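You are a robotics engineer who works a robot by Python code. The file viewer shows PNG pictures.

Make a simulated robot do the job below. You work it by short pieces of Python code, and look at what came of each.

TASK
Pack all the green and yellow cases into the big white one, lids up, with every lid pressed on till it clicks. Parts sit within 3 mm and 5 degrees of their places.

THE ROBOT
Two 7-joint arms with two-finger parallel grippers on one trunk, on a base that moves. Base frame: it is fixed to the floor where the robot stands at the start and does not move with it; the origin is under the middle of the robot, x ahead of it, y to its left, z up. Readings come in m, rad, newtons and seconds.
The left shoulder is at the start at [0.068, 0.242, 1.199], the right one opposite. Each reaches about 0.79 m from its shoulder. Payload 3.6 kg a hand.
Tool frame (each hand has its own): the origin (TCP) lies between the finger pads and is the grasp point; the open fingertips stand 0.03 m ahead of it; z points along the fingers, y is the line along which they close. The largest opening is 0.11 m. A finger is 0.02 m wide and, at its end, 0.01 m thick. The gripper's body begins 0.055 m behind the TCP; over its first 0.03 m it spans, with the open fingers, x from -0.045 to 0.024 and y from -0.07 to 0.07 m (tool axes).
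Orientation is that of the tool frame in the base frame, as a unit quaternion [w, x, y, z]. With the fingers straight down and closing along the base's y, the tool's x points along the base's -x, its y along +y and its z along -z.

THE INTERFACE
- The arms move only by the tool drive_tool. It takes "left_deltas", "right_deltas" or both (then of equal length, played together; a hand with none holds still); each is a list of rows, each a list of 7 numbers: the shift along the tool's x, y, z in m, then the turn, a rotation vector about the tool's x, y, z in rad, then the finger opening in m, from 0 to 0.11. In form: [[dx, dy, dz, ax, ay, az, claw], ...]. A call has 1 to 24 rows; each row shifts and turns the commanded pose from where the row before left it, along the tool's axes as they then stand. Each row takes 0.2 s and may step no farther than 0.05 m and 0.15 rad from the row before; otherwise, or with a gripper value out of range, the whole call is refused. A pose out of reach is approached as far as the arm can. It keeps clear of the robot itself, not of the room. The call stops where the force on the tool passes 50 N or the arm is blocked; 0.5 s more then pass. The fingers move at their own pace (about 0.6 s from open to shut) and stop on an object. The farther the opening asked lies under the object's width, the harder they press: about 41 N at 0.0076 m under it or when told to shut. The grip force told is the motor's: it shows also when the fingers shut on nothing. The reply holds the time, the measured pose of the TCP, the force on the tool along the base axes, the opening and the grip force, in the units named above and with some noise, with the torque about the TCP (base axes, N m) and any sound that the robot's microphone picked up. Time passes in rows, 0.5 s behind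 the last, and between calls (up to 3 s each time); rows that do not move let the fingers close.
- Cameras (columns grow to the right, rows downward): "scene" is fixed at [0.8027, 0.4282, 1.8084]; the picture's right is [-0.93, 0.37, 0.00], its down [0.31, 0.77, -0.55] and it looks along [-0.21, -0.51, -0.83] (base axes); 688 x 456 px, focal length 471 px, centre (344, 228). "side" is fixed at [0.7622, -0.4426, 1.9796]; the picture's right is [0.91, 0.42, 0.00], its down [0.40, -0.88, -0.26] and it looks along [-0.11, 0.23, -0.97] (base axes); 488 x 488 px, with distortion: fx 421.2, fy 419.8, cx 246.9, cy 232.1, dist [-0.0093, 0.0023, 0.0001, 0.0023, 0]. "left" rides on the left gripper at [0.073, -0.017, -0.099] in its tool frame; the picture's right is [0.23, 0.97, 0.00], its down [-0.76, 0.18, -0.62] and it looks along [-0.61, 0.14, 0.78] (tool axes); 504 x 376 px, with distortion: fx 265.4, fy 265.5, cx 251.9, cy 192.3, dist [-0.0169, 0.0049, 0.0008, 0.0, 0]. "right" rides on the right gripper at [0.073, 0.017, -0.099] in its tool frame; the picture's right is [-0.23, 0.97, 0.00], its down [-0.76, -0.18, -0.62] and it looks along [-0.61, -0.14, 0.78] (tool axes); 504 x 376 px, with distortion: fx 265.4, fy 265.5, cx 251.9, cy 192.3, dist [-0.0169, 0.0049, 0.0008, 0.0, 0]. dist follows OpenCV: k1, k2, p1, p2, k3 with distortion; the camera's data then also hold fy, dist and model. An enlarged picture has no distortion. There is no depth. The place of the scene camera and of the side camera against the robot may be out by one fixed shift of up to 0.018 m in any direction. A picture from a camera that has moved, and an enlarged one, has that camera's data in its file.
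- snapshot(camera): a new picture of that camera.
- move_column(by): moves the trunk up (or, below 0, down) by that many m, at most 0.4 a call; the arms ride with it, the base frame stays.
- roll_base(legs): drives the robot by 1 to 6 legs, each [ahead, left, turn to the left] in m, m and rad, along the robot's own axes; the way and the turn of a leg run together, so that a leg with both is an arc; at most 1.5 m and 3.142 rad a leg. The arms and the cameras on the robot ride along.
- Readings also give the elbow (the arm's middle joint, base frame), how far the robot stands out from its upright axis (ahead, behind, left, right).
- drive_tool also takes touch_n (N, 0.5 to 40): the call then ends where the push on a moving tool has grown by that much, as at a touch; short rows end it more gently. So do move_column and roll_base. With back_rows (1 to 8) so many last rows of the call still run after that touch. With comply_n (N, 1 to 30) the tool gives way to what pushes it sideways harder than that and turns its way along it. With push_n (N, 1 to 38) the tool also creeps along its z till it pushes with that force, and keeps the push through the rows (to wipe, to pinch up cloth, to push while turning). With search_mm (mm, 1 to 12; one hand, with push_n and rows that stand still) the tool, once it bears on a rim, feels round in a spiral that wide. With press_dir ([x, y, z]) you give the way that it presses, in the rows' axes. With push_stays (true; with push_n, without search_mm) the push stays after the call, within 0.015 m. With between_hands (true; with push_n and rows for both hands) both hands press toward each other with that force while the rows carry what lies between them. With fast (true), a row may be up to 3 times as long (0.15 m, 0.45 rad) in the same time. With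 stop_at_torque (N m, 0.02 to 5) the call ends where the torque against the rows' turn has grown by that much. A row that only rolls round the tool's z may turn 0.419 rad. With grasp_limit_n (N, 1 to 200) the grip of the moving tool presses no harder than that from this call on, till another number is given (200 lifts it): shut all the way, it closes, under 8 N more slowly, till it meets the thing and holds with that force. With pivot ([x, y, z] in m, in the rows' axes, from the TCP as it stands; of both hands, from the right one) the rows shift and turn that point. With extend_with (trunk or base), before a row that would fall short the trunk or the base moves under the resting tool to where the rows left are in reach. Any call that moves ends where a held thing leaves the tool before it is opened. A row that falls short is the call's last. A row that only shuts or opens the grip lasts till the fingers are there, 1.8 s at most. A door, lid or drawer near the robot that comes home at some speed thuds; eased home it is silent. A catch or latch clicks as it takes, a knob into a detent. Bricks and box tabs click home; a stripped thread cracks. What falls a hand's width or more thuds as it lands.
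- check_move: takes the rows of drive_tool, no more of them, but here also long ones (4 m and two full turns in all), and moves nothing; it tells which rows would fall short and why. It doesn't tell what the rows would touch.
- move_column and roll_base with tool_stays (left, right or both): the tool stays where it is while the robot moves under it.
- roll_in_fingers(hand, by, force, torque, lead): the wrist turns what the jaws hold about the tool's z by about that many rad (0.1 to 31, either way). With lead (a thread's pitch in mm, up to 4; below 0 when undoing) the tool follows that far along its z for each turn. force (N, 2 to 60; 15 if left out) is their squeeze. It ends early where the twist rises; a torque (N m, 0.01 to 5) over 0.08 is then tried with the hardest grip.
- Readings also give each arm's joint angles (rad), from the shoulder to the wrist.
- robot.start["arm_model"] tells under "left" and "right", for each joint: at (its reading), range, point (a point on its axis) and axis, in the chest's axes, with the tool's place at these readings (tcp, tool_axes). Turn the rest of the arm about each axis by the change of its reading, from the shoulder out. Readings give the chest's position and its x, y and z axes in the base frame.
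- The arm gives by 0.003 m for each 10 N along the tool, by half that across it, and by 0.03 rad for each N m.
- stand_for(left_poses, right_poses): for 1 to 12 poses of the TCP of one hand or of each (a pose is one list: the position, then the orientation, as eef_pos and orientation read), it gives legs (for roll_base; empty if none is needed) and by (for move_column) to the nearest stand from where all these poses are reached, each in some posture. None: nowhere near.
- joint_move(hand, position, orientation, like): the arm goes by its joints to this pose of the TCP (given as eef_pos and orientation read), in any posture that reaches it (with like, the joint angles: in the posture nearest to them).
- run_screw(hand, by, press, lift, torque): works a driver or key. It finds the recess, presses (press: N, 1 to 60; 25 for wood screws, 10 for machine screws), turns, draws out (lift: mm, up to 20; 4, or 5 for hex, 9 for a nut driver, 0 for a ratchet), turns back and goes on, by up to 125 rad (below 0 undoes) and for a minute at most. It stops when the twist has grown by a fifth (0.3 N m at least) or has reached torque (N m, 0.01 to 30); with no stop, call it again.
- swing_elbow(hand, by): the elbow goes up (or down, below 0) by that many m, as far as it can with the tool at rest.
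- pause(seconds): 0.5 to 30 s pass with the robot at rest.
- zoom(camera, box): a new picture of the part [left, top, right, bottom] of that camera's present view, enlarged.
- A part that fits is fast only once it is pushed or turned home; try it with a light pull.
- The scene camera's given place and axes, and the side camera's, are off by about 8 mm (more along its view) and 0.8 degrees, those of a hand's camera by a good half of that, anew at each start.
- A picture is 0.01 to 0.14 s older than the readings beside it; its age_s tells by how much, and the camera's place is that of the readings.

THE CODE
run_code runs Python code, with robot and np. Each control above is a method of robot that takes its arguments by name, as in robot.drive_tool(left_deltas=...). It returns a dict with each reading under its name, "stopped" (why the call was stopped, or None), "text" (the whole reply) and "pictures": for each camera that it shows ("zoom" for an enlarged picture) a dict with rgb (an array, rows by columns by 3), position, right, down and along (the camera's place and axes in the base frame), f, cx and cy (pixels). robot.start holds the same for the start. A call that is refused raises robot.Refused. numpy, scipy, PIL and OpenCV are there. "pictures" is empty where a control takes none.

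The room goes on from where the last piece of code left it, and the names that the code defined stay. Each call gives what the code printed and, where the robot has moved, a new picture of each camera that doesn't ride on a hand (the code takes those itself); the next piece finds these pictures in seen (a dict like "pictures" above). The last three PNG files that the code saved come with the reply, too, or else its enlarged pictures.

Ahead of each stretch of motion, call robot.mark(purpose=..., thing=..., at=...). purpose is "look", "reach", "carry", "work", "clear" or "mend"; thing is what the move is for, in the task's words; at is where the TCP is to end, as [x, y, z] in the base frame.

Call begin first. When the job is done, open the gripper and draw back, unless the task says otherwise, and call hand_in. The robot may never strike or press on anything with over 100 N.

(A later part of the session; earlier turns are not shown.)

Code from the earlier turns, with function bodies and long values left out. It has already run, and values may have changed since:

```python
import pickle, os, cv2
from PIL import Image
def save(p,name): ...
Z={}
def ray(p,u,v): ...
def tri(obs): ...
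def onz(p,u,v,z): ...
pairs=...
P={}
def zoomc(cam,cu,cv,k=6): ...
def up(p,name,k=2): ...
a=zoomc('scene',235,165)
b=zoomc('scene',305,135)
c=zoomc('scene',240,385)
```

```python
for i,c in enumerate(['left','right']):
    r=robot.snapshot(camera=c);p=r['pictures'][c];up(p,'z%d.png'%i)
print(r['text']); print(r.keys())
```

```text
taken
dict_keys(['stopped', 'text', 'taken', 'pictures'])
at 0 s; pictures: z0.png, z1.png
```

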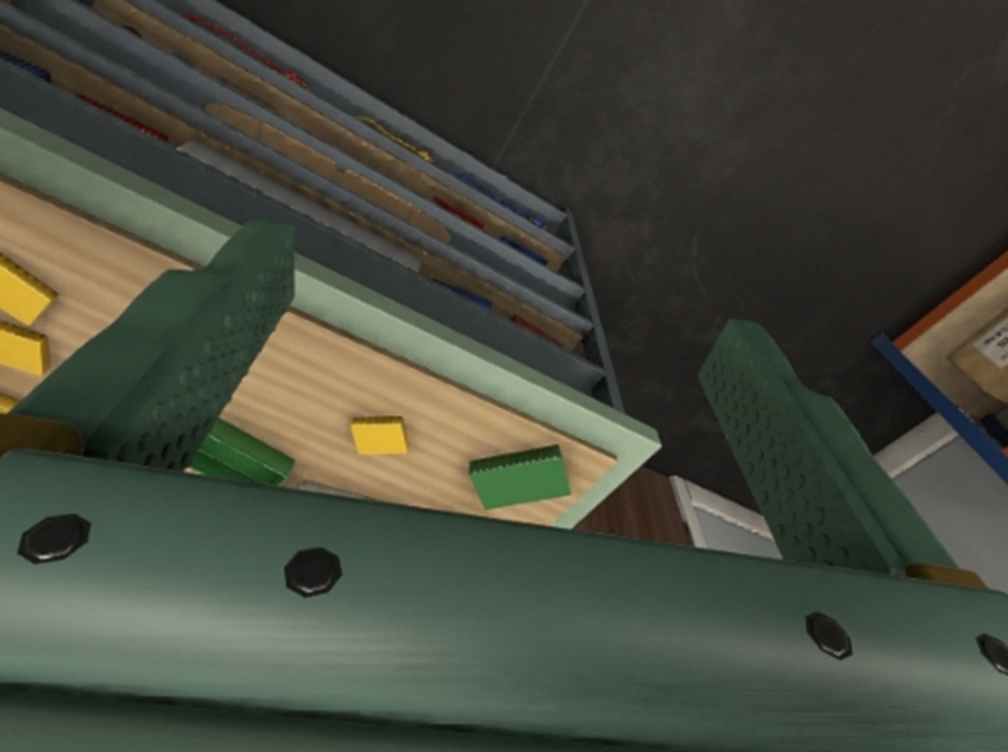

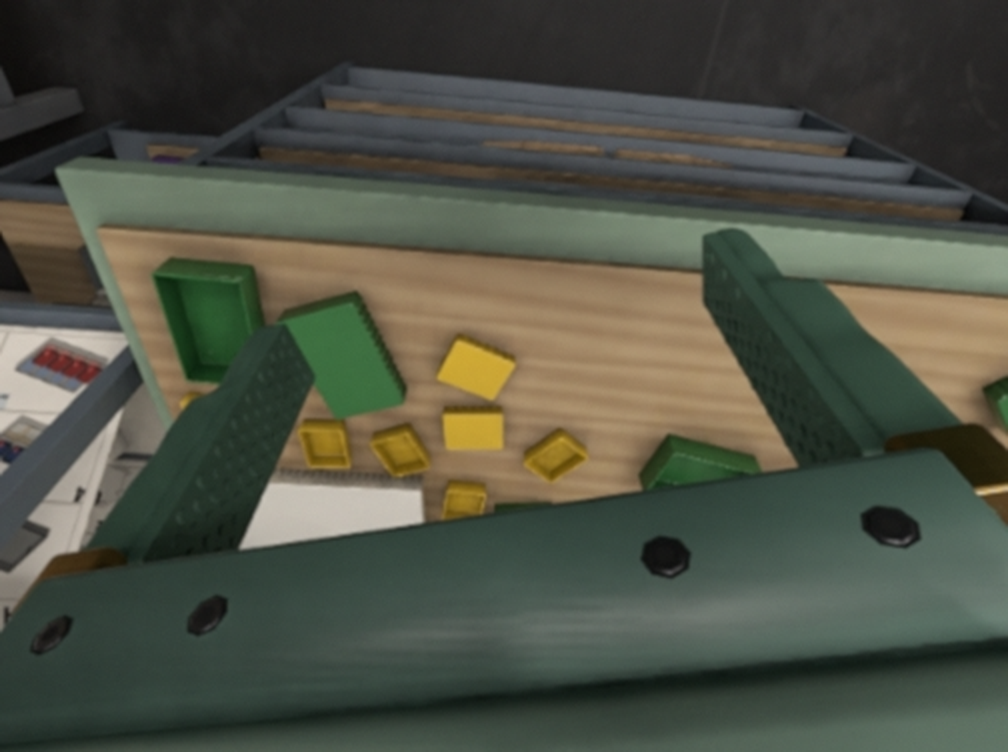

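```python
src=r'''
import numpy as np, cv2
from scipy.spatial.transform import Rotation as Rot
from scipy.ndimage import map_coordinates, gaussian_filter, gaussian_filter1d
from scipy.optimize import least_squares
from PIL import Image
def Rz(a):
    c,s=np.cos(a),np.sin(a);return np.array([[c,-s,0],[s,c,0],[0,0,1.]])
def orth(M):
    U,_,Vt=np.linalg.svd(M);return U@Vt
class View:
    def __init__(s,p,cam,shot):
        s.rgb=np.asarray(p['rgb']).astype(np.uint8);s.cam=cam;s.shot=shot
        s.R0=orth(np.array([p['right'],p['down'],p['along']],float).T);s.t0=np.array(p['position'],float)
        s.f=float(p['f']);s.cx=float(p['cx'])-0.5;s.cy=float(p['cy'])-0.5
        s.H,s.W=s.rgb.shape[:2];s._img=None;s.mask=None
    @property
    def img(s):
        if s._img is None: s._img=gaussian_filter(s.rgb.astype(np.float32),(0.6,0.6,0))
        return s._img
def campose(v,S):
    c=S['cam'][v.cam];R=v.R0@Rot.from_rotvec(c[:3]).as_matrix();t=v.t0+v.R0@c[3:6]
    if v.shot in S['shot']:
        e=S['shot'][v.shot];R=Rot.from_rotvec(e[:3]).as_matrix()@R;t=t+e[3:6]
    return R,t,v.f*(1+c[6])
def proj(v,S,X,cp=None):
    R,t,f=cp if cp is not None else campose(v,S);Y=(np.atleast_2d(X)-t)@R
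    return np.c_[f*Y[:,0]/Y[:,2]+v.cx,f*Y[:,1]/Y[:,2]+v.cy],Y[:,2]
def unproj(v,S,u,w,z):
    R,t,f=campose(v,S);d=R@np.array([(u-v.cx)/f,(w-v.cy)/f,1.]);return t+d*(z-t[2])/d[2]
def objRT(o,S):
    # pose: x,y,yaw,dz,tiltx,tilty ; origin at bottom centre
    p=o['p'];R=Rz(p[2])
    if abs(p[4])+abs(p[5])>0: R=R@Rot.from_rotvec([p[4],p[5],0]).as_matrix()
    return R,np.array([p[0],p[1],S['z0'][0]+p[3]])
EDG=[]
for ax in range(3):
    a,b=[i for i in range(3) if i!=ax]
    for sa in(-1,1):
        for sb in(-1,1): EDG.append((ax,a,sa,b,sb))
def edgepts(d,e,ts,rad):
    ax,a,sa,b,sb=e;h=np.array(d[:3])/2-rad
    Q=np.zeros((len(ts),3));Q[:,ax]=ts*h[ax];Q[:,a]=sa*h[a];Q[:,b]=sb*h[b];Q[:,2]+=d[2]/2
    return Q
def hitbox(C,X,R,t,d,grow=0.0,tmax=0.999):
    o=(C-t)@R;D=(X-C)@R;lo=np.array([-d[0]/2-grow,-d[1]/2-grow,0-grow]);hi=np.array([d[0]/2+grow,d[1]/2+grow,d[2]+grow])
    with np.errstate(all='ignore'):
        t1=(lo-o)/D;t2=(hi-o)/D
    tn=np.minimum(t1,t2).max(1);tf=np.maximum(t1,t2).min(1)
    return (tn<tf)&(tn<tmax)&(tf>0)
RAD={'yb':.0012,'yl':.0015,'gb':.001,'gl':.0012,'wb':.0012,'wl':.0015}
def sil_edges(o,S,C):
    R,t=objRT(o,S);d=S['dim'][o['t']];c=(C-t)@R;c=c-np.array([0,0,d[2]/2]);out=[]
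    for e in EDG:
        ax,a,sa,b,sb=e
        va=sa*c[a]>d[a]/2;vb=sb*c[b]>d[b]/2
        if va!=vb: out.append(e)
    return out
def model_pts(v,S,o,e,ts,cp=None):
    R,t=objRT(o,S);d=S['dim'][o['t']];rad=RAD[o['t']]
    cp=cp if cp is not None else campose(v,S)
    X=edgepts(d,e,ts,rad)@R.T+t
    ax,a,sa,b,sb=e;dirv=R[:,ax];n=np.cross(X[0]-cp[1],dirv);n/=np.linalg.norm(n)
    outw=R[:,a]*sa+R[:,b]*sb
    if n@outw<0:n=-n
    X=X+n*rad
    uv,z=proj(v,S,X,cp);nc=n@cp[0];n2=nc[:2]/np.linalg.norm(nc[:2])
    return X,uv,z,n2
def chroma(c,col):
    r,g,b=c[...,0],c[...,1],c[...,2];s=r+g+b+25
    if col=='y': return (g-b)/s*3.0
    if col=='g': return (g-r)/s*3.0
    return -(r-b)/s*5.0
def measure(v,S,names,rng=0.003,step=0.002,minpx=3):
    cp=campose(v,S);out=[]
    for nm in names:
        o=S['obj'][nm];d=S['dim'][o['t']];col=o['t'][0]
        R,t=objRT(o,S);uvc,zc=proj(v,S,t,cp)
        if zc[0]<0.03: continue
        for e in sil_edges(o,S,cp[1]):
            if e in o.get('skip',()): continue
            ln=d[e[0]];n=max(3,min(40,int(ln/step)));m=min(0.5,0.005/ln*1.0)
            ts=np.linspace(-1+m,1-m,n);X,uv,z,n2=model_pts(v,S,o,e,ts,cp)
            if (z<0.02).any(): continue
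            rp=max(minpx,rng*cp[2]/np.median(z));mg=rp+8
            ok=(uv[:,0]>mg)&(uv[:,0]<v.W-mg)&(uv[:,1]>mg)&(uv[:,1]<v.H-mg)
            if ok.sum()<2: continue
            for n_,o2 in S['obj'].items():
                if n_==nm or o2.get('off') or n_ in o.get('within',()): continue
                R2,t2=objRT(o2,S)
                if np.linalg.norm(t2-t)>0.3: continue
                ok&=~hitbox(cp[1],X,R2,t2,S['dim'][o2['t']],0.002,3.0 if o2['t'][0]==col else 0.999)
            for (R2,t2,d2) in getattr(v,'occ',[]):
                ok&=~hitbox(cp[1],X,R2,t2,d2,0.0,0.999)
            if ok.sum()<2: continue
            ts=ts[ok];uv=uv[ok];ss=np.arange(-rp-5,rp+5.01,0.25);tv=np.array([-n2[1],n2[0]])
            C=0
            for k in(-1.5,0,1.5):
                pts=uv[:,None,:]+ss[None,:,None]*n2+k*tv
                C=C+np.stack([map_coordinates(v.img[...,c],[pts[...,1],pts[...,0]],order=1) for c in range(3)],-1)/3
            F=chroma(C,col);G=-gaussian_filter1d(F,3,axis=1,order=1)*4
            GC=np.linalg.norm(gaussian_filter1d(C,2,axis=1,order=1),axis=2)
            keep=[];obs=[]
            for i in range(len(ts)):
                j=20+np.argmax(G[i,20:-20])
                if j<=20 or j>=len(ss)-21: continue
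                ci=C[i,j-14:j-8].mean(0);co=C[i,j+8:j+14].mean(0)
                if chroma(ci,col)-chroma(co,col)<0.13: continue
                if chroma(ci,col)<{'y':0.5,'g':0.25,'w':-0.55}[col]: continue
                # half way in colour between inside and outside, across the luminance axis
                l=ci/np.linalg.norm(ci)+co/np.linalg.norm(co);l/=np.linalg.norm(l)
                w=ci-co;w=w-0.8*l*(w@l);a=(C[i,j-9:j+10]-co)@w/((ci-co)@w)
                k=np.where((a[:-1]>=.5)&(a[1:]<.5))[0]
                if len(k)==0: continue
                k=k[np.argmin(abs(k-9))];s=ss[j-9+k]+0.25*(a[k]-.5)/(a[k]-a[k+1])
                keep.append(i);obs.append(uv[i]+s*n2)
            if len(keep)>=2: out.append(dict(v=v,nm=nm,e=e,ts=ts[keep],obs=np.array(obs)))
    return out
def resid(m,S,cp=None):
    X,uv,z,n2=model_pts(m['v'],S,S['obj'][m['nm']],m['e'],m['ts'],cp)
    return ((m['obs']-uv)@n2)*z/m['v'].f
def draw(v,S,names,M=(),k=2):
    im=cv2.resize(v.rgb,None,fx=k,fy=k,interpolation=cv2.INTER_CUBIC);cp=campose(v,S)
    T=lambda q:tuple(int(round(((x+.5)*k-.5)*16)) for x in np.clip(q,-2e4,2e4))
    for nm in names:
        o=S['obj'][nm];se=sil_edges(o,S,cp[1])
        for e in EDG:
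            top=(e[3]==2 and e[4]==1)
            if e not in se and not top: continue
            if e in se: X,uv,z,_=model_pts(v,S,o,e,np.array([-1,1.]),cp)
            else:
                R,t=objRT(o,S);uv,z=proj(v,S,edgepts(S['dim'][o['t']],e,np.array([-1,1.]),0)@R.T+t,cp)
            if (z>0.02).all(): cv2.line(im,T(uv[0]),T(uv[1]),(255,0,0) if e in se else (255,0,255),1,cv2.LINE_AA,4)
    for m in M:
        if m['v'] is v:
            for q in m['obs']: cv2.circle(im,T(q),24,(0,80,255),-1,cv2.LINE_AA,4)
    return im
def getarr(S,key):
    if key[0]=='obj': return S['obj'][key[1]]['p']
    if key[0]=='z0': return S['z0']
    return S[key[0]][key[1]]
def fit(S,M,free,iters=5,extra=None,cov=False):
    # free: list of (key,index,prior mean or None,sigma)
    idx={}
    for i,(key,j,mu,sg) in enumerate(free): idx.setdefault(key,[]).append((j,i))
    n=len(free)
    for it in range(iters):
        A=np.zeros((n,n));b=np.zeros(n);allr=[]
        for m in M:
            v=m['v'];r0=resid(m,S);allr.append(r0)
            sg=m.get('sg') or max(0.00015,0.45*np.linalg.norm(objRT(S['obj'][m['nm']],S)[1]-v.t0)/v.f)
            w=1/(1+(r0/(2*max(sg,m.get('rob',0))))**2)/sg**2*min(1,3./len(r0))*m.get('w',1)
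            cols=[];J=[]
            for key in(('obj',m['nm']),('dim',S['obj'][m['nm']]['t']),('cam',v.cam),('shot',v.shot),('z0',)):
                for j,i in idx.get(key,[]):
                    a=getarr(S,key);a[j]+=1e-5;J.append((resid(m,S)-r0)/1e-5);a[j]-=1e-5;cols.append(i)
            if not cols: continue
            J=np.array(J).T;A[np.ix_(cols,cols)]+=J.T@(J*w[:,None]);b[cols]-=J.T@(w*r0)
        if extra is not None:
            r0=extra(S);J=[]
            for key,j,mu,sg in free:
                a=getarr(S,key);a[j]+=1e-5;J.append((extra(S)-r0)/1e-5);a[j]-=1e-5
            J=np.array(J).T;A+=J.T@J;b-=J.T@r0
        for i,(key,j,mu,sg) in enumerate(free):
            A[i,i]+=1/sg**2
            if mu is not None: b[i]-=(getarr(S,key)[j]-mu)/sg**2
        dx=np.linalg.solve(A,b)
        for i,(key,j,mu,sg) in enumerate(free): getarr(S,key)[j]+=dx[i]
    r=np.concatenate(allr) if allr else np.zeros(1)
    if cov: return np.median(abs(r)),np.sqrt(np.diag(np.linalg.inv(A)))
    return np.median(abs(r))
'''
open('vis.py','w').write(src);exec(src)
S=dict(cam={c:np.zeros(7) for c in['scene','side','left','right']},shot={},z0=np.array([0.876]),
 dim=dict(yb=np.array([.051,.039,.02]),yl=np.array([.055,.043,.014]),gb=np.array([.1,.062,.03]),gl=np.array([.104,.067,.022]),wb=np.array([.223,.117,.04]),wl=np.array([.227,.123,.028])),obj={})
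init={
'GB1':('d0',[(98,142),(53,187),(121,258),(167,212)]),'GL1':('d0',[(165,97),(259,131),(234,194),(139,157)]),
'YB1':('d0',[(172,264),(196,295),(158,329),(132,297)]),'YB2':('d0',[(247,209),(285,239),(260,271),(222,240)]),
'YB3':('d0',[(287,160),(335,176),(323,215),(276,198)]),'YL1':('d0',[(290,39),(310,79),(263,100),(244,61)]),
'YL2':('d0',[(327,82),(360,107),(329,150),(295,124)]),'YB4':('d0',[(379,52),(419,48),(424,98),(385,103)]),
'YB5':('d0',[(399,159),(432,197),(404,223),(372,186)]),'YL3':('d0',[(448,203),(483,231),(448,275),(414,247)]),
'WL':('d0',[(285,481),(188,386),(351,203),(444,289)]),'GB2':('d1',[(149,336),(241,399),(204,459),(110,394)]),
'GB3':('d1',[(167,229),(128,180),(216,122),(254,171)]),'GL2':('d1',[(272,235),(350,318),(300,366),(221,281)]),
'YL4':('d1',[(353,222),(399,259),(373,294),(326,257)]),'YL5':('d2',[(66,272),(17,267),(23,212),(73,218)]),
'GL3':('d2',[(110,154),(102,54),(172,51),(183,151)]),'YL6':('d2',[(357,334),(393,365),(355,408),(319,375)]),
'YB6':('d2',[(387,280),(426,318),(396,346),(357,307)]),'WB':('d2',[(229,428),(117,357),(247,166),(357,232)])}
for nm,(zk,cs) in init.items():
    t=nm[:2].lower();Q=np.array([onz(Z[zk],u,v,S['z0'][0]+S['dim'][t][2]) for u,v in cs])
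    a=(Q[1]-Q[0]+Q[2]-Q[3])/2;b=(Q[2]-Q[1]+Q[3]-Q[0])/2
    if np.linalg.norm(a)<np.linalg.norm(b):a,b=b,a
    c=Q.mean(0);S['obj'][nm]=dict(t=t,p=np.array([c[0],c[1],np.arctan2(a[1],a[0])%np.pi,0,0,0]))
    print(nm,c[:2],round(np.degrees(S['obj'][nm]['p'][2]),1),round(np.linalg.norm(a),4),round(np.linalg.norm(b),4))
SZ={'scene':(688,456),'side':(488,488),'left':(504,376),'right':(504,376)}
def zv(cam,cu,cv,k,shot): return View(zoomc(cam,cu,cv,k),cam,shot)
V0=[]
for cu,cv in [(235,125),(305,125),(235,185),(305,185),(215,245),(290,245),(215,305),(300,305),(205,375),(240,380),(335,384)]: V0.append(zv('scene',cu,cv,6,'f'))
for cu,cv in [(150,330),(180,290),(225,280),(205,335),(215,395),(265,335),(295,300),(300,235),(340,270),(340,210),(370,180),(400,210),(310,155),(326,130)]: V0.append(zv('side',cu,cv,6,'f'))
for cu,cv in [(110,165),(175,185),(235,200),(200,240),(280,230),(350,235)]: V0.append(zv('right',cu,cv,6,'r0'))
for cu,cv in [(20,160),(190,218),(260,238),(120,228)]: V0.append(zv('left',cu,cv,6,'l0'))
ALL=list(S['obj'])
def sheet(ims,cols,name):
    h=max(i.shape[0] for i in ims);w=max(i.shape[1] for i in ims);rows=(len(ims)+cols-1)//cols
    A=np.zeros((rows*h,cols*w,3),np.uint8)
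    for k,i in enumerate(ims):A[k//cols*h:k//cols*h+i.shape[0],k%cols*w:k%cols*w+i.shape[1]]=i
    Image.fromarray(A).save(name)
sheet([draw(v,S,ALL,k=1) for v in V0[25:]],3,'z0.png')
sheet([draw(v,S,ALL,k=1) for v in V0[:11:2]],2,'z1.png')
```

```text
GB1 [ 0.4982 -0.4977] 161.2 0.0986 0.0606
GL1 [ 0.552  -0.4131] 4.5 0.1024 0.0654
YB1 [ 0.5878 -0.5571] 65.4 0.0478 0.039
YB2 [ 0.6425 -0.4735] 167.4 0.048 0.0382
YB3 [ 0.6666 -0.4066] 5.9 0.0501 0.0391
YL1 [ 0.5881 -0.3115] 50.0 0.0522 0.0461
YL2 [ 0.6559 -0.3323] 78.6 0.0535 0.043
YB4 [ 0.7074 -0.264 ] 120.5 0.0523 0.0406
YB5 [ 0.7553 -0.3701] 155.9 0.0486 0.0377
YL3 [ 0.8161 -0.3926] 75.2 0.0547 0.043
WL [ 0.7396 -0.5285] 73.0 0.2271 0.1228
GB2 [ 0.8279 -0.3197] 170.0 0.0977 0.0619
GB3 [ 0.7617 -0.1282] 58.6 0.0992 0.0579
GL2 [ 0.8845 -0.1976] 156.0 0.1018 0.0642
YL4 [ 0.9355 -0.1302] 164.2 0.0532 0.0421
YL5 [0.6923 0.0247] 106.7 0.054 0.0454
GL3 [0.7201 0.1886] 116.9 0.1035 0.067
YL6 [0.9917 0.0276] 70.9 0.054 0.0417
YB6 [1.0012 0.0894] 155.4 0.0481 0.0393
WB [0.8683 0.0401] 79.9 0.2206 0.1134
at 0 s; pictures: z0.png, z1.png
```

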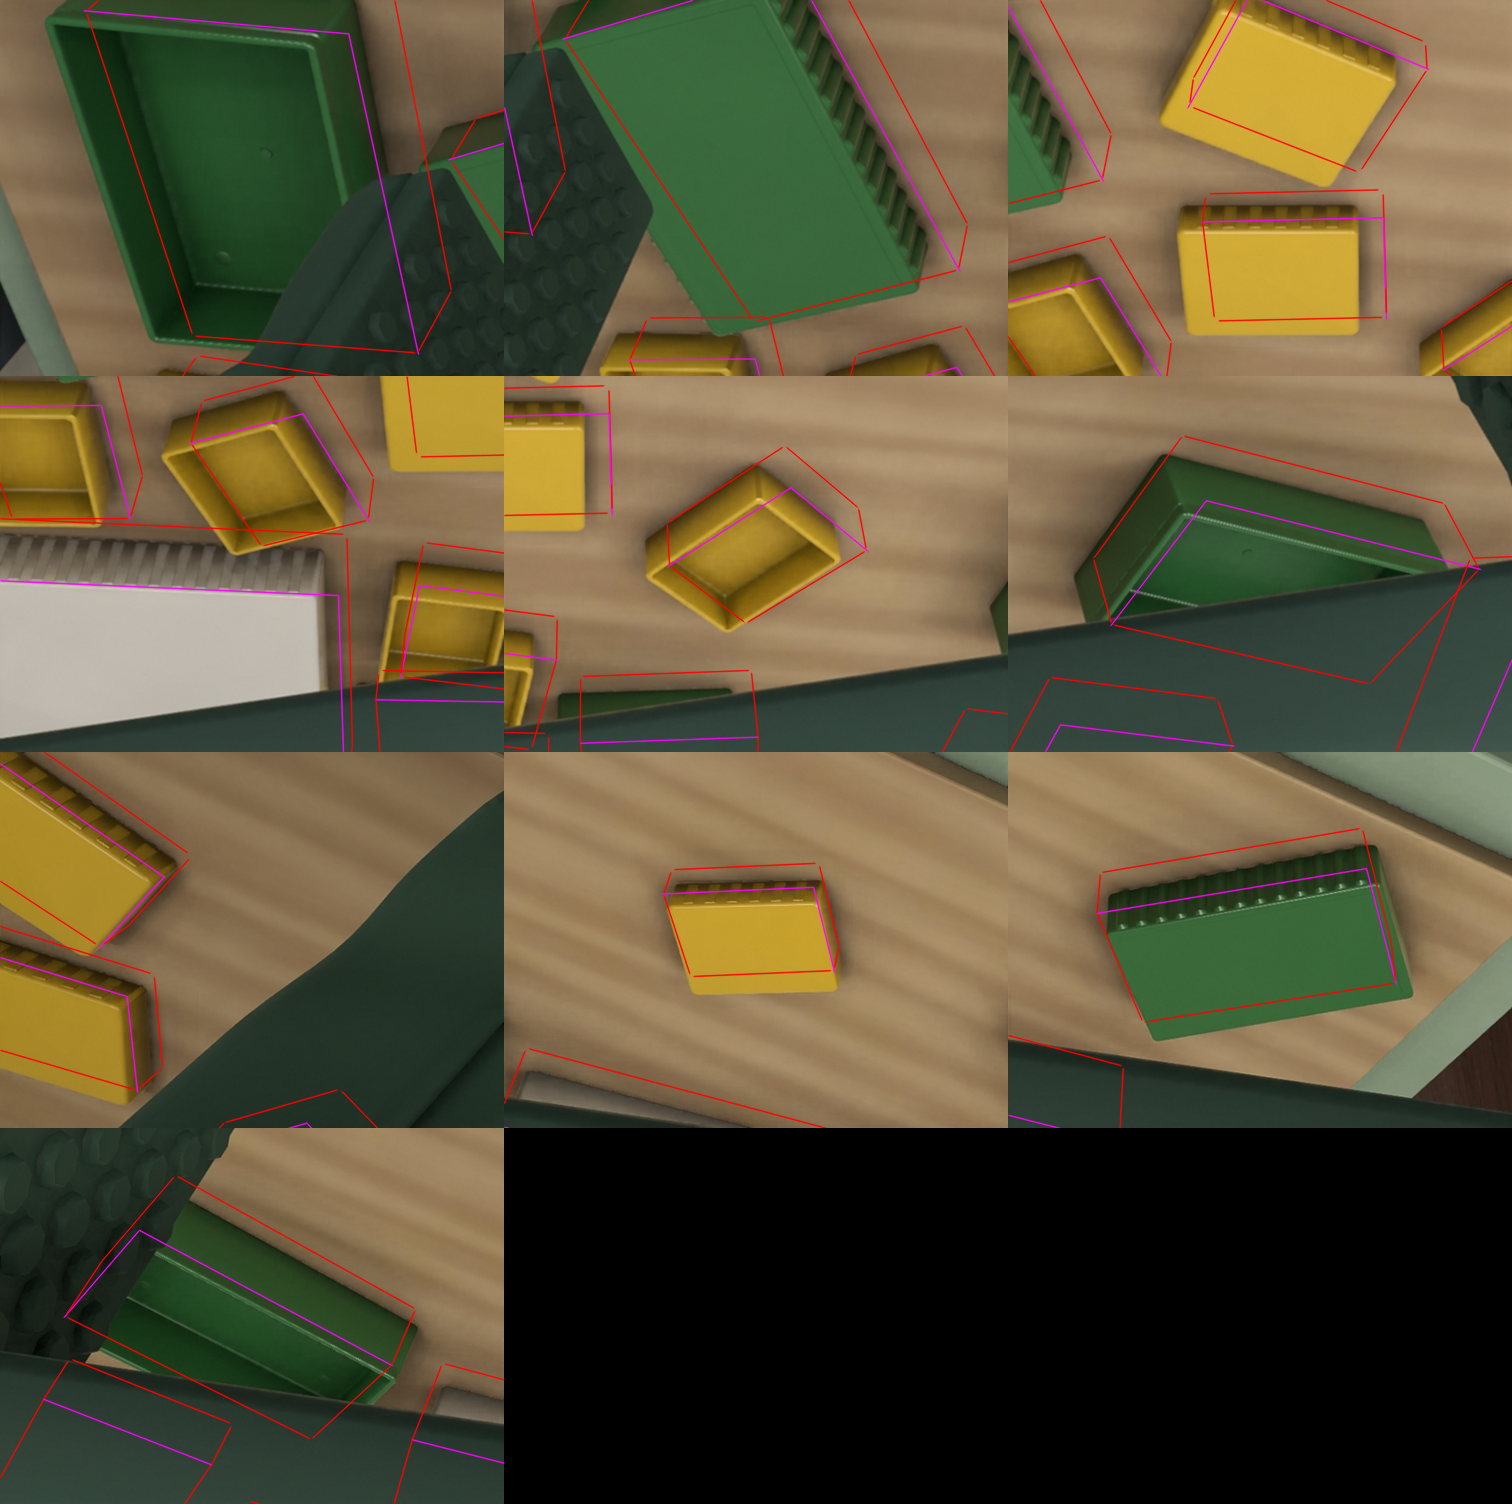

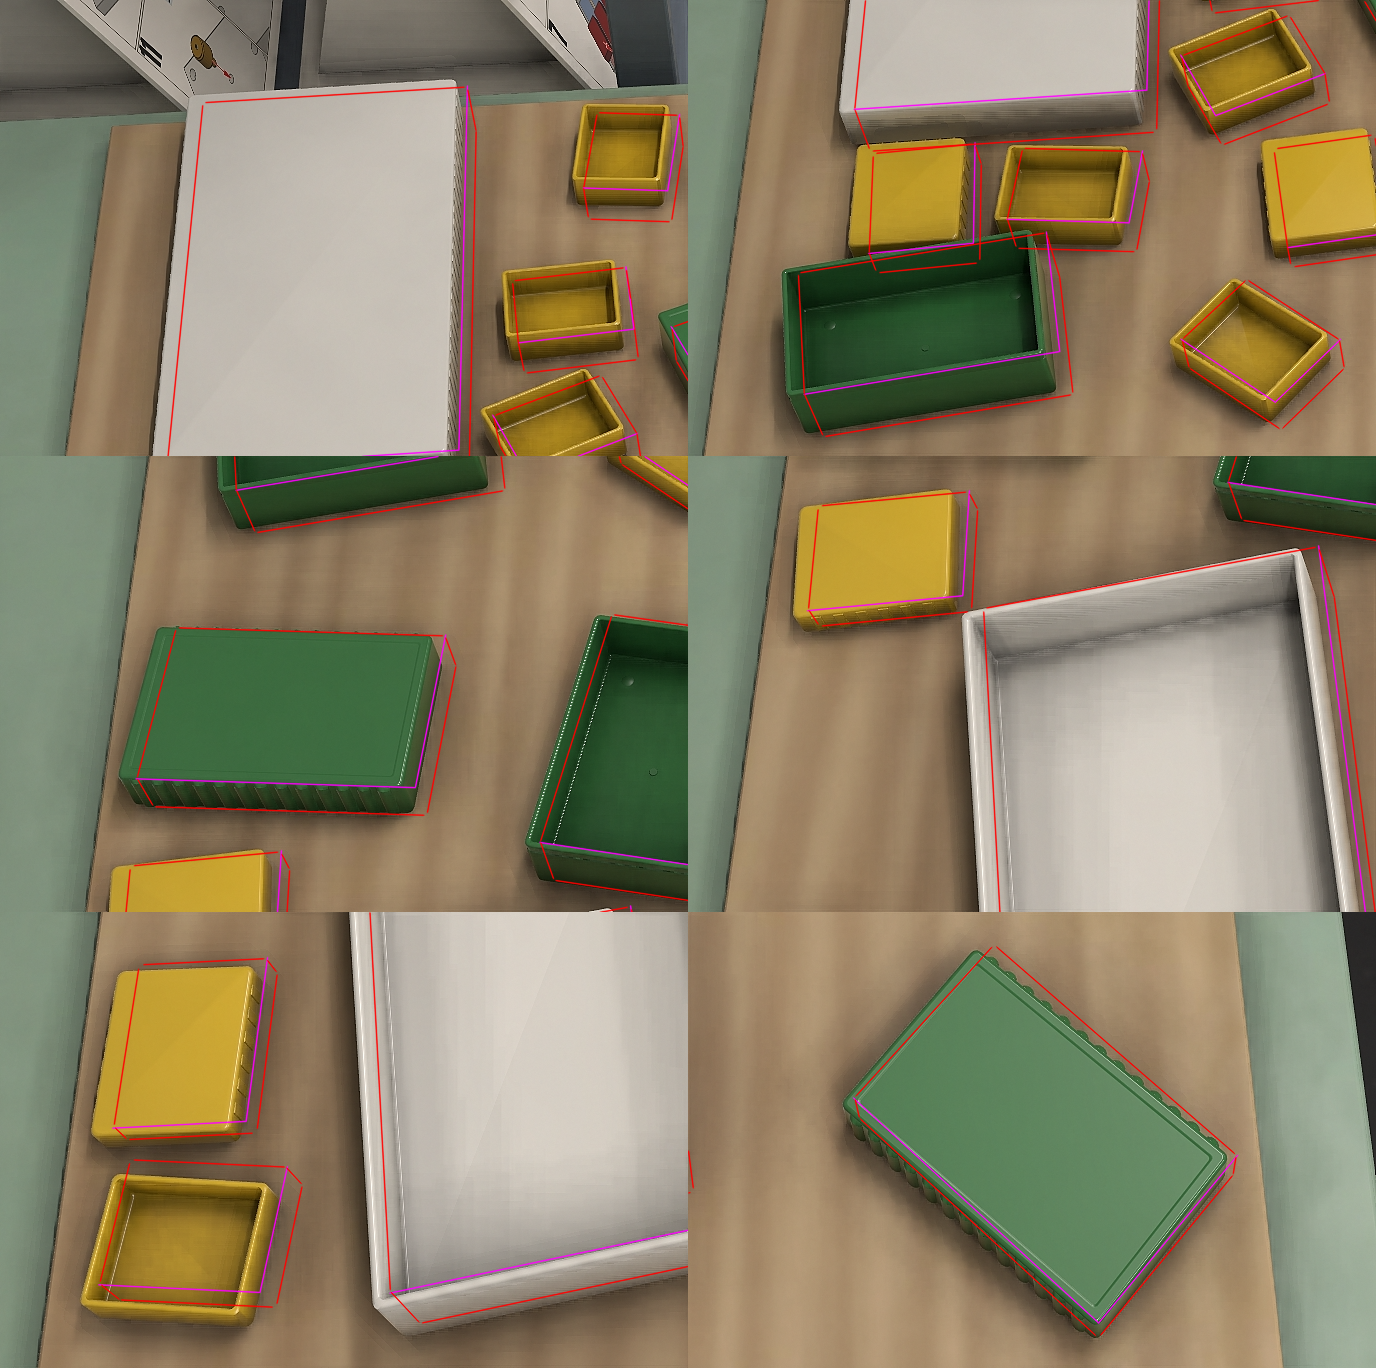

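```python
def q2R(q): return Rot.from_quat([q[1],q[2],q[3],q[0]]).as_matrix()
def R2q(R): q=Rot.from_matrix(R).as_quat();return [q[3],q[0],q[1],q[2]]
LAST=dict(robot.start)
def gripocc(hand,rd):
    R=q2R(rd[hand+'_orientation']);t=np.array(rd[hand+'_eef_pos']);op=rd[hand+'_opening']
    o=[(R,t+R@np.array([-0.0095,0,-0.086]),[0.072,0.2,0.033])]
    for s in(-1,1):
        o.append((R,t+R@np.array([0,s*(op/2+0.006),-0.055]),[0.024,0.016,0.087]))
        o.append((R,t+R@np.array([0,s*(op/2+0.011),-0.055]),[0.028,0.026,0.065]))
    return o
for v in V0:
    if v.cam in('left','right'): v.occ=gripocc(v.cam,LAST)
def freecams(cams):
    F=[]
    for c in cams:
        sr,st=(0.008,0.012) if c in('scene','side') else (0.0045,0.003)
        F+=[(('cam',c),j,0,sr) for j in range(3)]+[(('cam',c),j,0,st) for j in range(3,6)]
    return F
def freeobj(names,js=(0,1,2)): return [(('obj',n),j,None,0.02 if j in(0,1,3) else 0.3) for n in names for j in js]
def freedim(): return [(('dim',t),j,None,0.01) for t in S['dim'] for j in range(3)]
FZ=[(('z0',),0,None,0.02)]
CAMS=['scene','side','left','right']
import time
t0=time.time()
for rng,rob,full in[(0.016,0.01,0),(0.008,0.003,0),(0.004,0.001,1),(0.0025,0,1),(0.0015,0,1)]:
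    M=[m for v in V0 for m in measure(v,S,ALL,rng,0.003)]
    for m in M:m['rob']=rob
    e=fit(S,M,freecams(CAMS)+FZ+((freeobj(ALL)+freedim()) if full else []),3)
    print(rng,len(M),e,time.time()-t0)
print(S['cam'],S['z0'],S['dim'])
sheet([draw(v,S,ALL,M,k=1) for v in V0[25:]],3,'z0.png')
sheet([draw(v,S,ALL,M,k=1) for v in V0[:11:2]],2,'z1.png')
sheet([draw(v,S,ALL,M,k=1) for v in V0[11:23]],4,'z2.png')
```

```text
0.016 397 0.0008251292760420203 10.988810062408447
0.008 440 0.0007420179120661713 21.358957290649414
0.004 467 0.00030328304276819415 33.074490547180176
0.0025 386 0.00025399566813597257 42.76871681213379
0.0015 411 0.00011712674205619917 52.321393728256226
{'scene': array([-0.0032,  0.0014,  0.006 , -0.0146, -0.2006,  0.107 ,  0.    ]), 'side': array([ 0.0049,  0.0039,  0.0013, -0.0009, -0.1129,  0.0712,  0.    ]), 'left': array([0., 0., 0., 0., 0., 0., 0.]), 'right': array([0., 0., 0., 0., 0., 0., 0.])} [1.2584] {'yb': array([0.0308, 0.0247, 0.0114]), 'yl': array([0.0338, 0.0278, 0.0088]), 'gb': array([0.0615, 0.038 , 0.0185]), 'gl': array([0.0637, 0.0407, 0.0139]), 'wb': array([0.1382, 0.0725, 0.0249]), 'wl': array([0.143 , 0.0768, 0.0138])}
at 0 s; pictures: z0.png, z1.png, z2.png
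```

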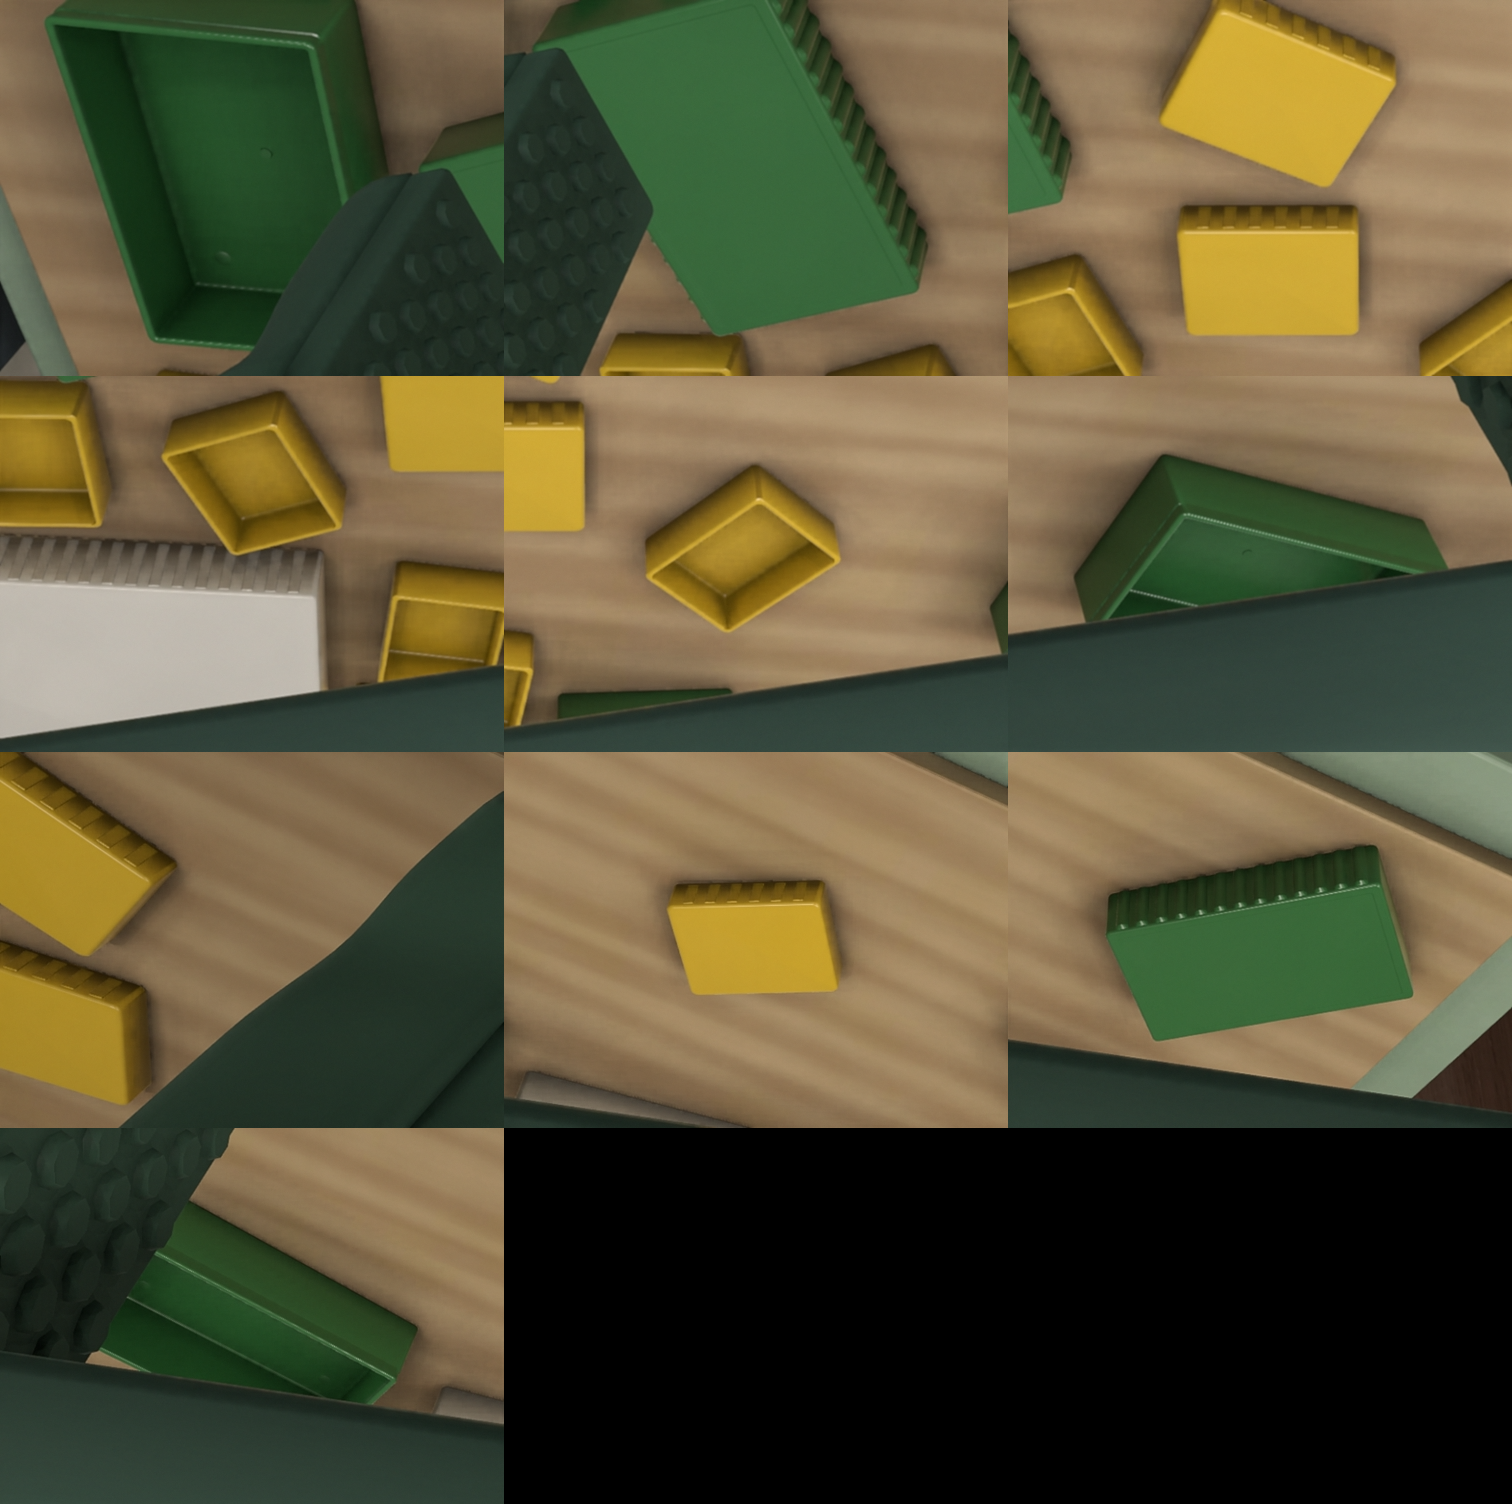

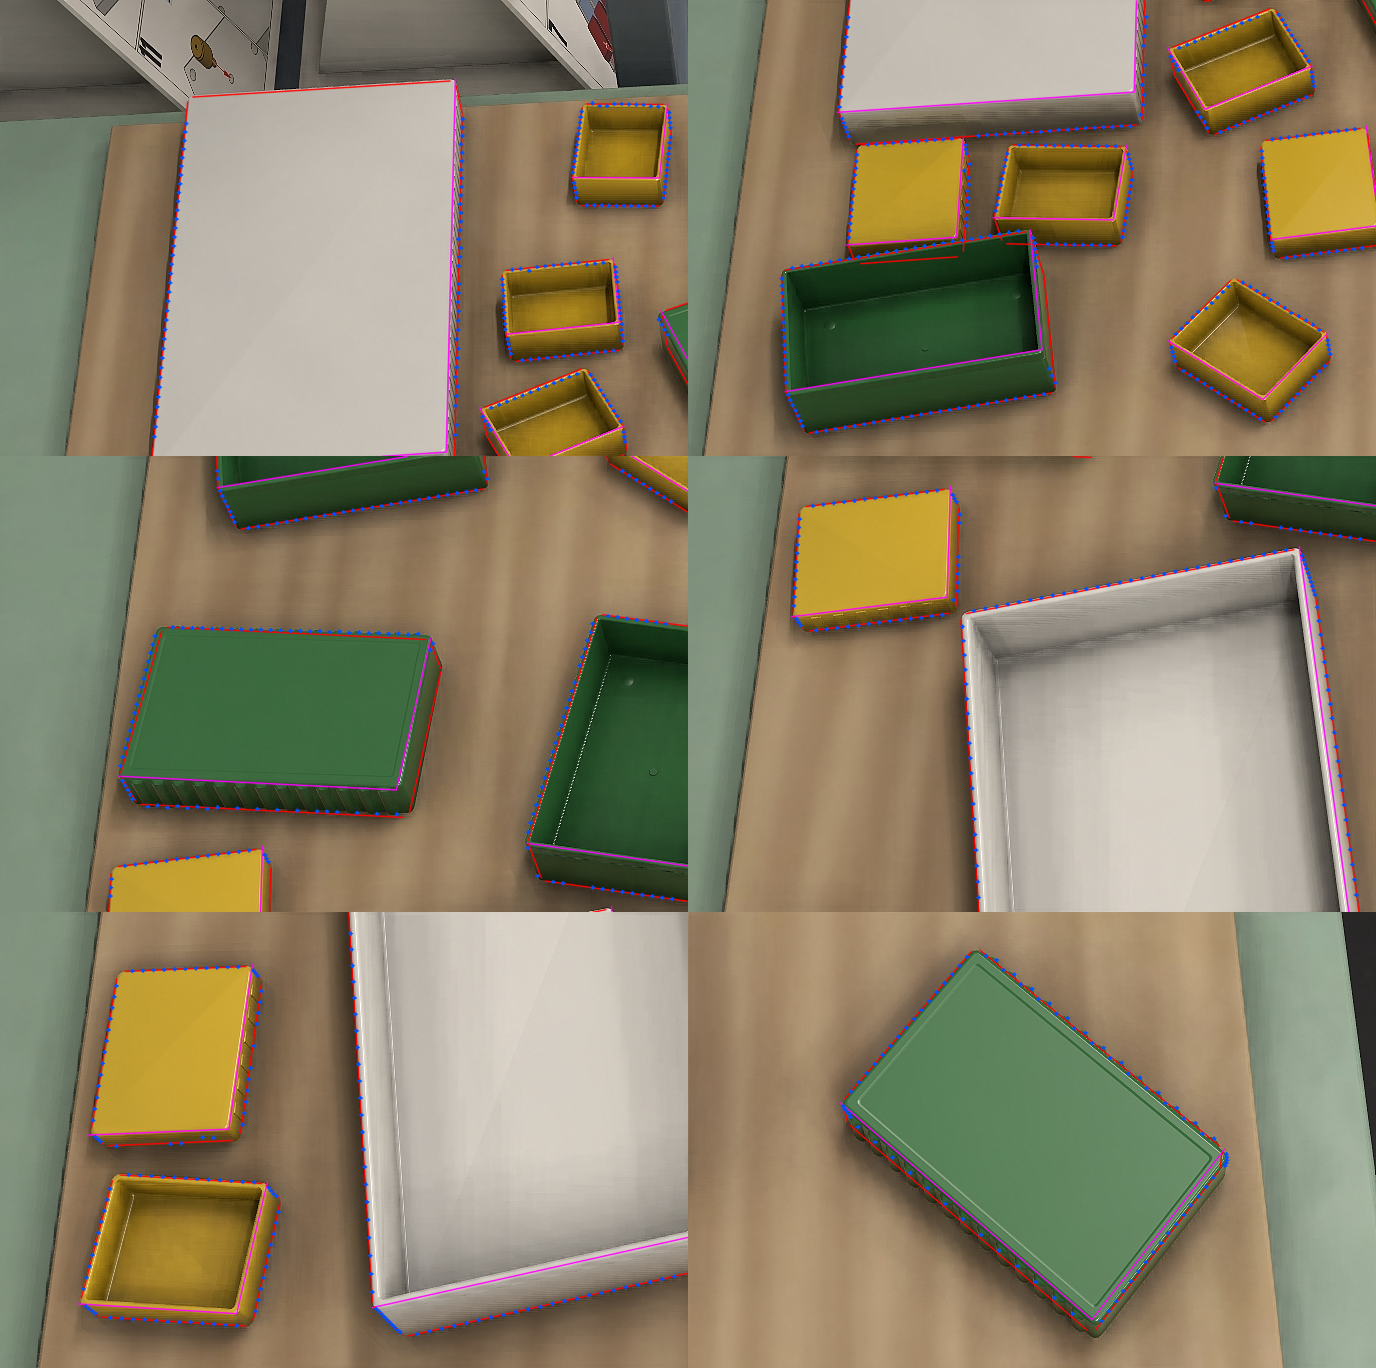

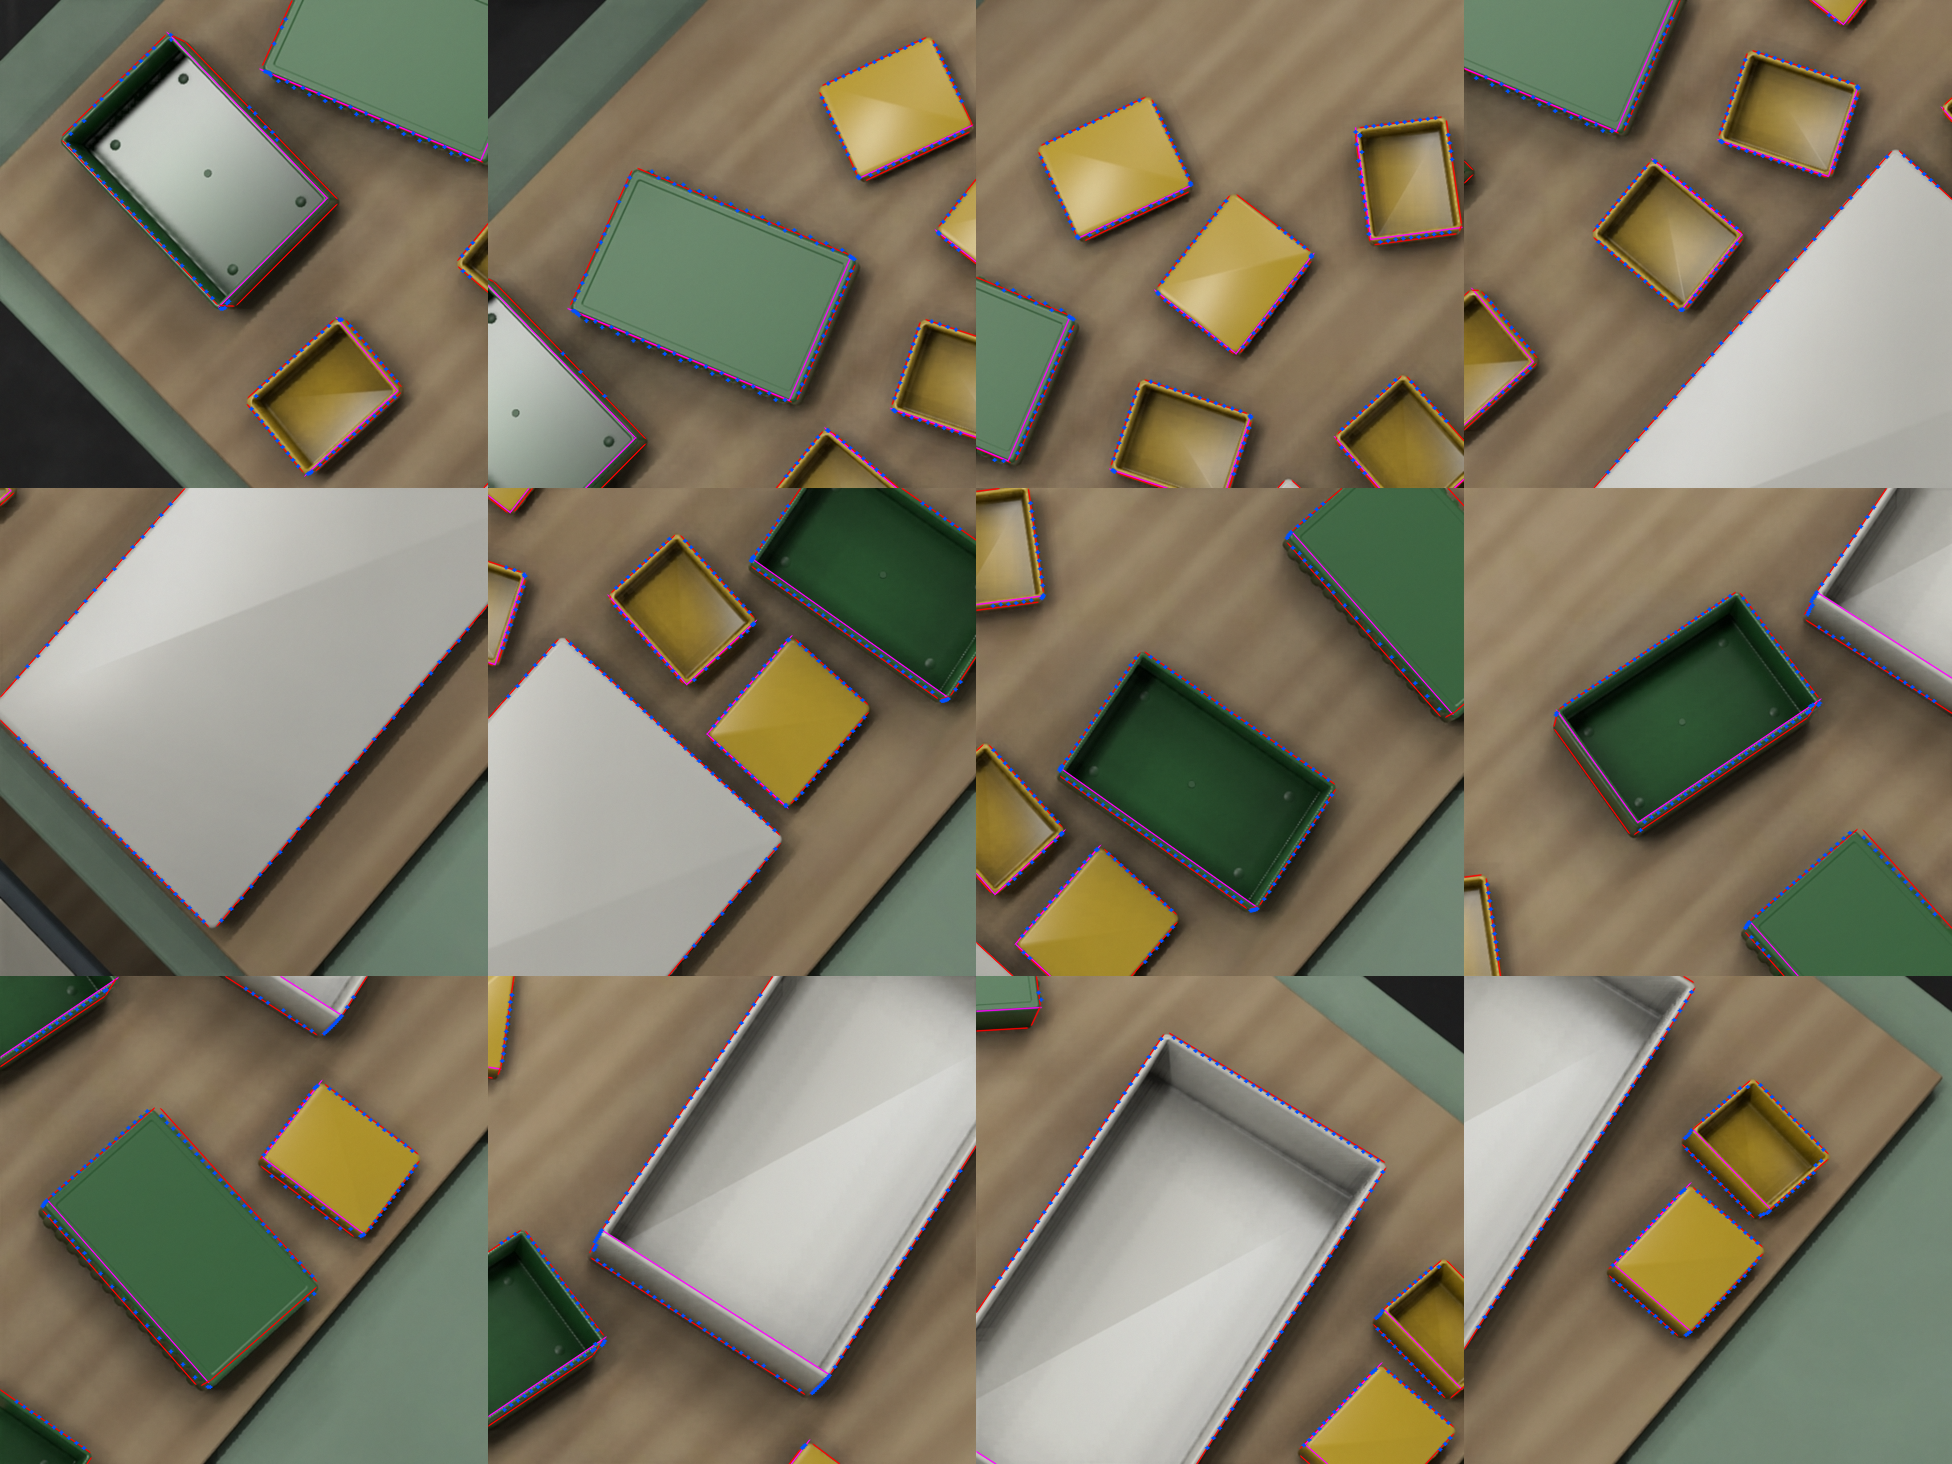

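```python
def hue(c):
    r,g,b=c[...,0],c[...,1],c[...,2];s=r+g+b+6
    return np.stack([(r-g)/s,(g-b)/s],-1)
ims=[]
for v in [V0[2],V0[8],V0[10],V0[11],V0[19],V0[26],V0[27],V0[33]]:
    h=hue(v.img);bg=np.median(h[(h[...,0]>0.04)&(h[...,1]<0.13)],0);print(v.cam,bg)
    im=np.dstack([np.clip(128+(h[...,0]-bg[0])*1500,0,255),np.clip(128+(h[...,1]-bg[1])*1000,0,255),np.full(h.shape[:2],128)]).astype(np.uint8)
    ims.append(im)
sheet(ims,3,'z0.png')
```

```text
scene [0.0695 0.0804]
scene [0.0718 0.0793]
scene [0.0619 0.0757]
side [0.0538 0.0725]
side [0.0543 0.0736]
right [0.0717 0.0841]
right [0.07   0.0827]
left [0.0686 0.0939]
at 0 s; pictures: none, as the robot has not moved
```

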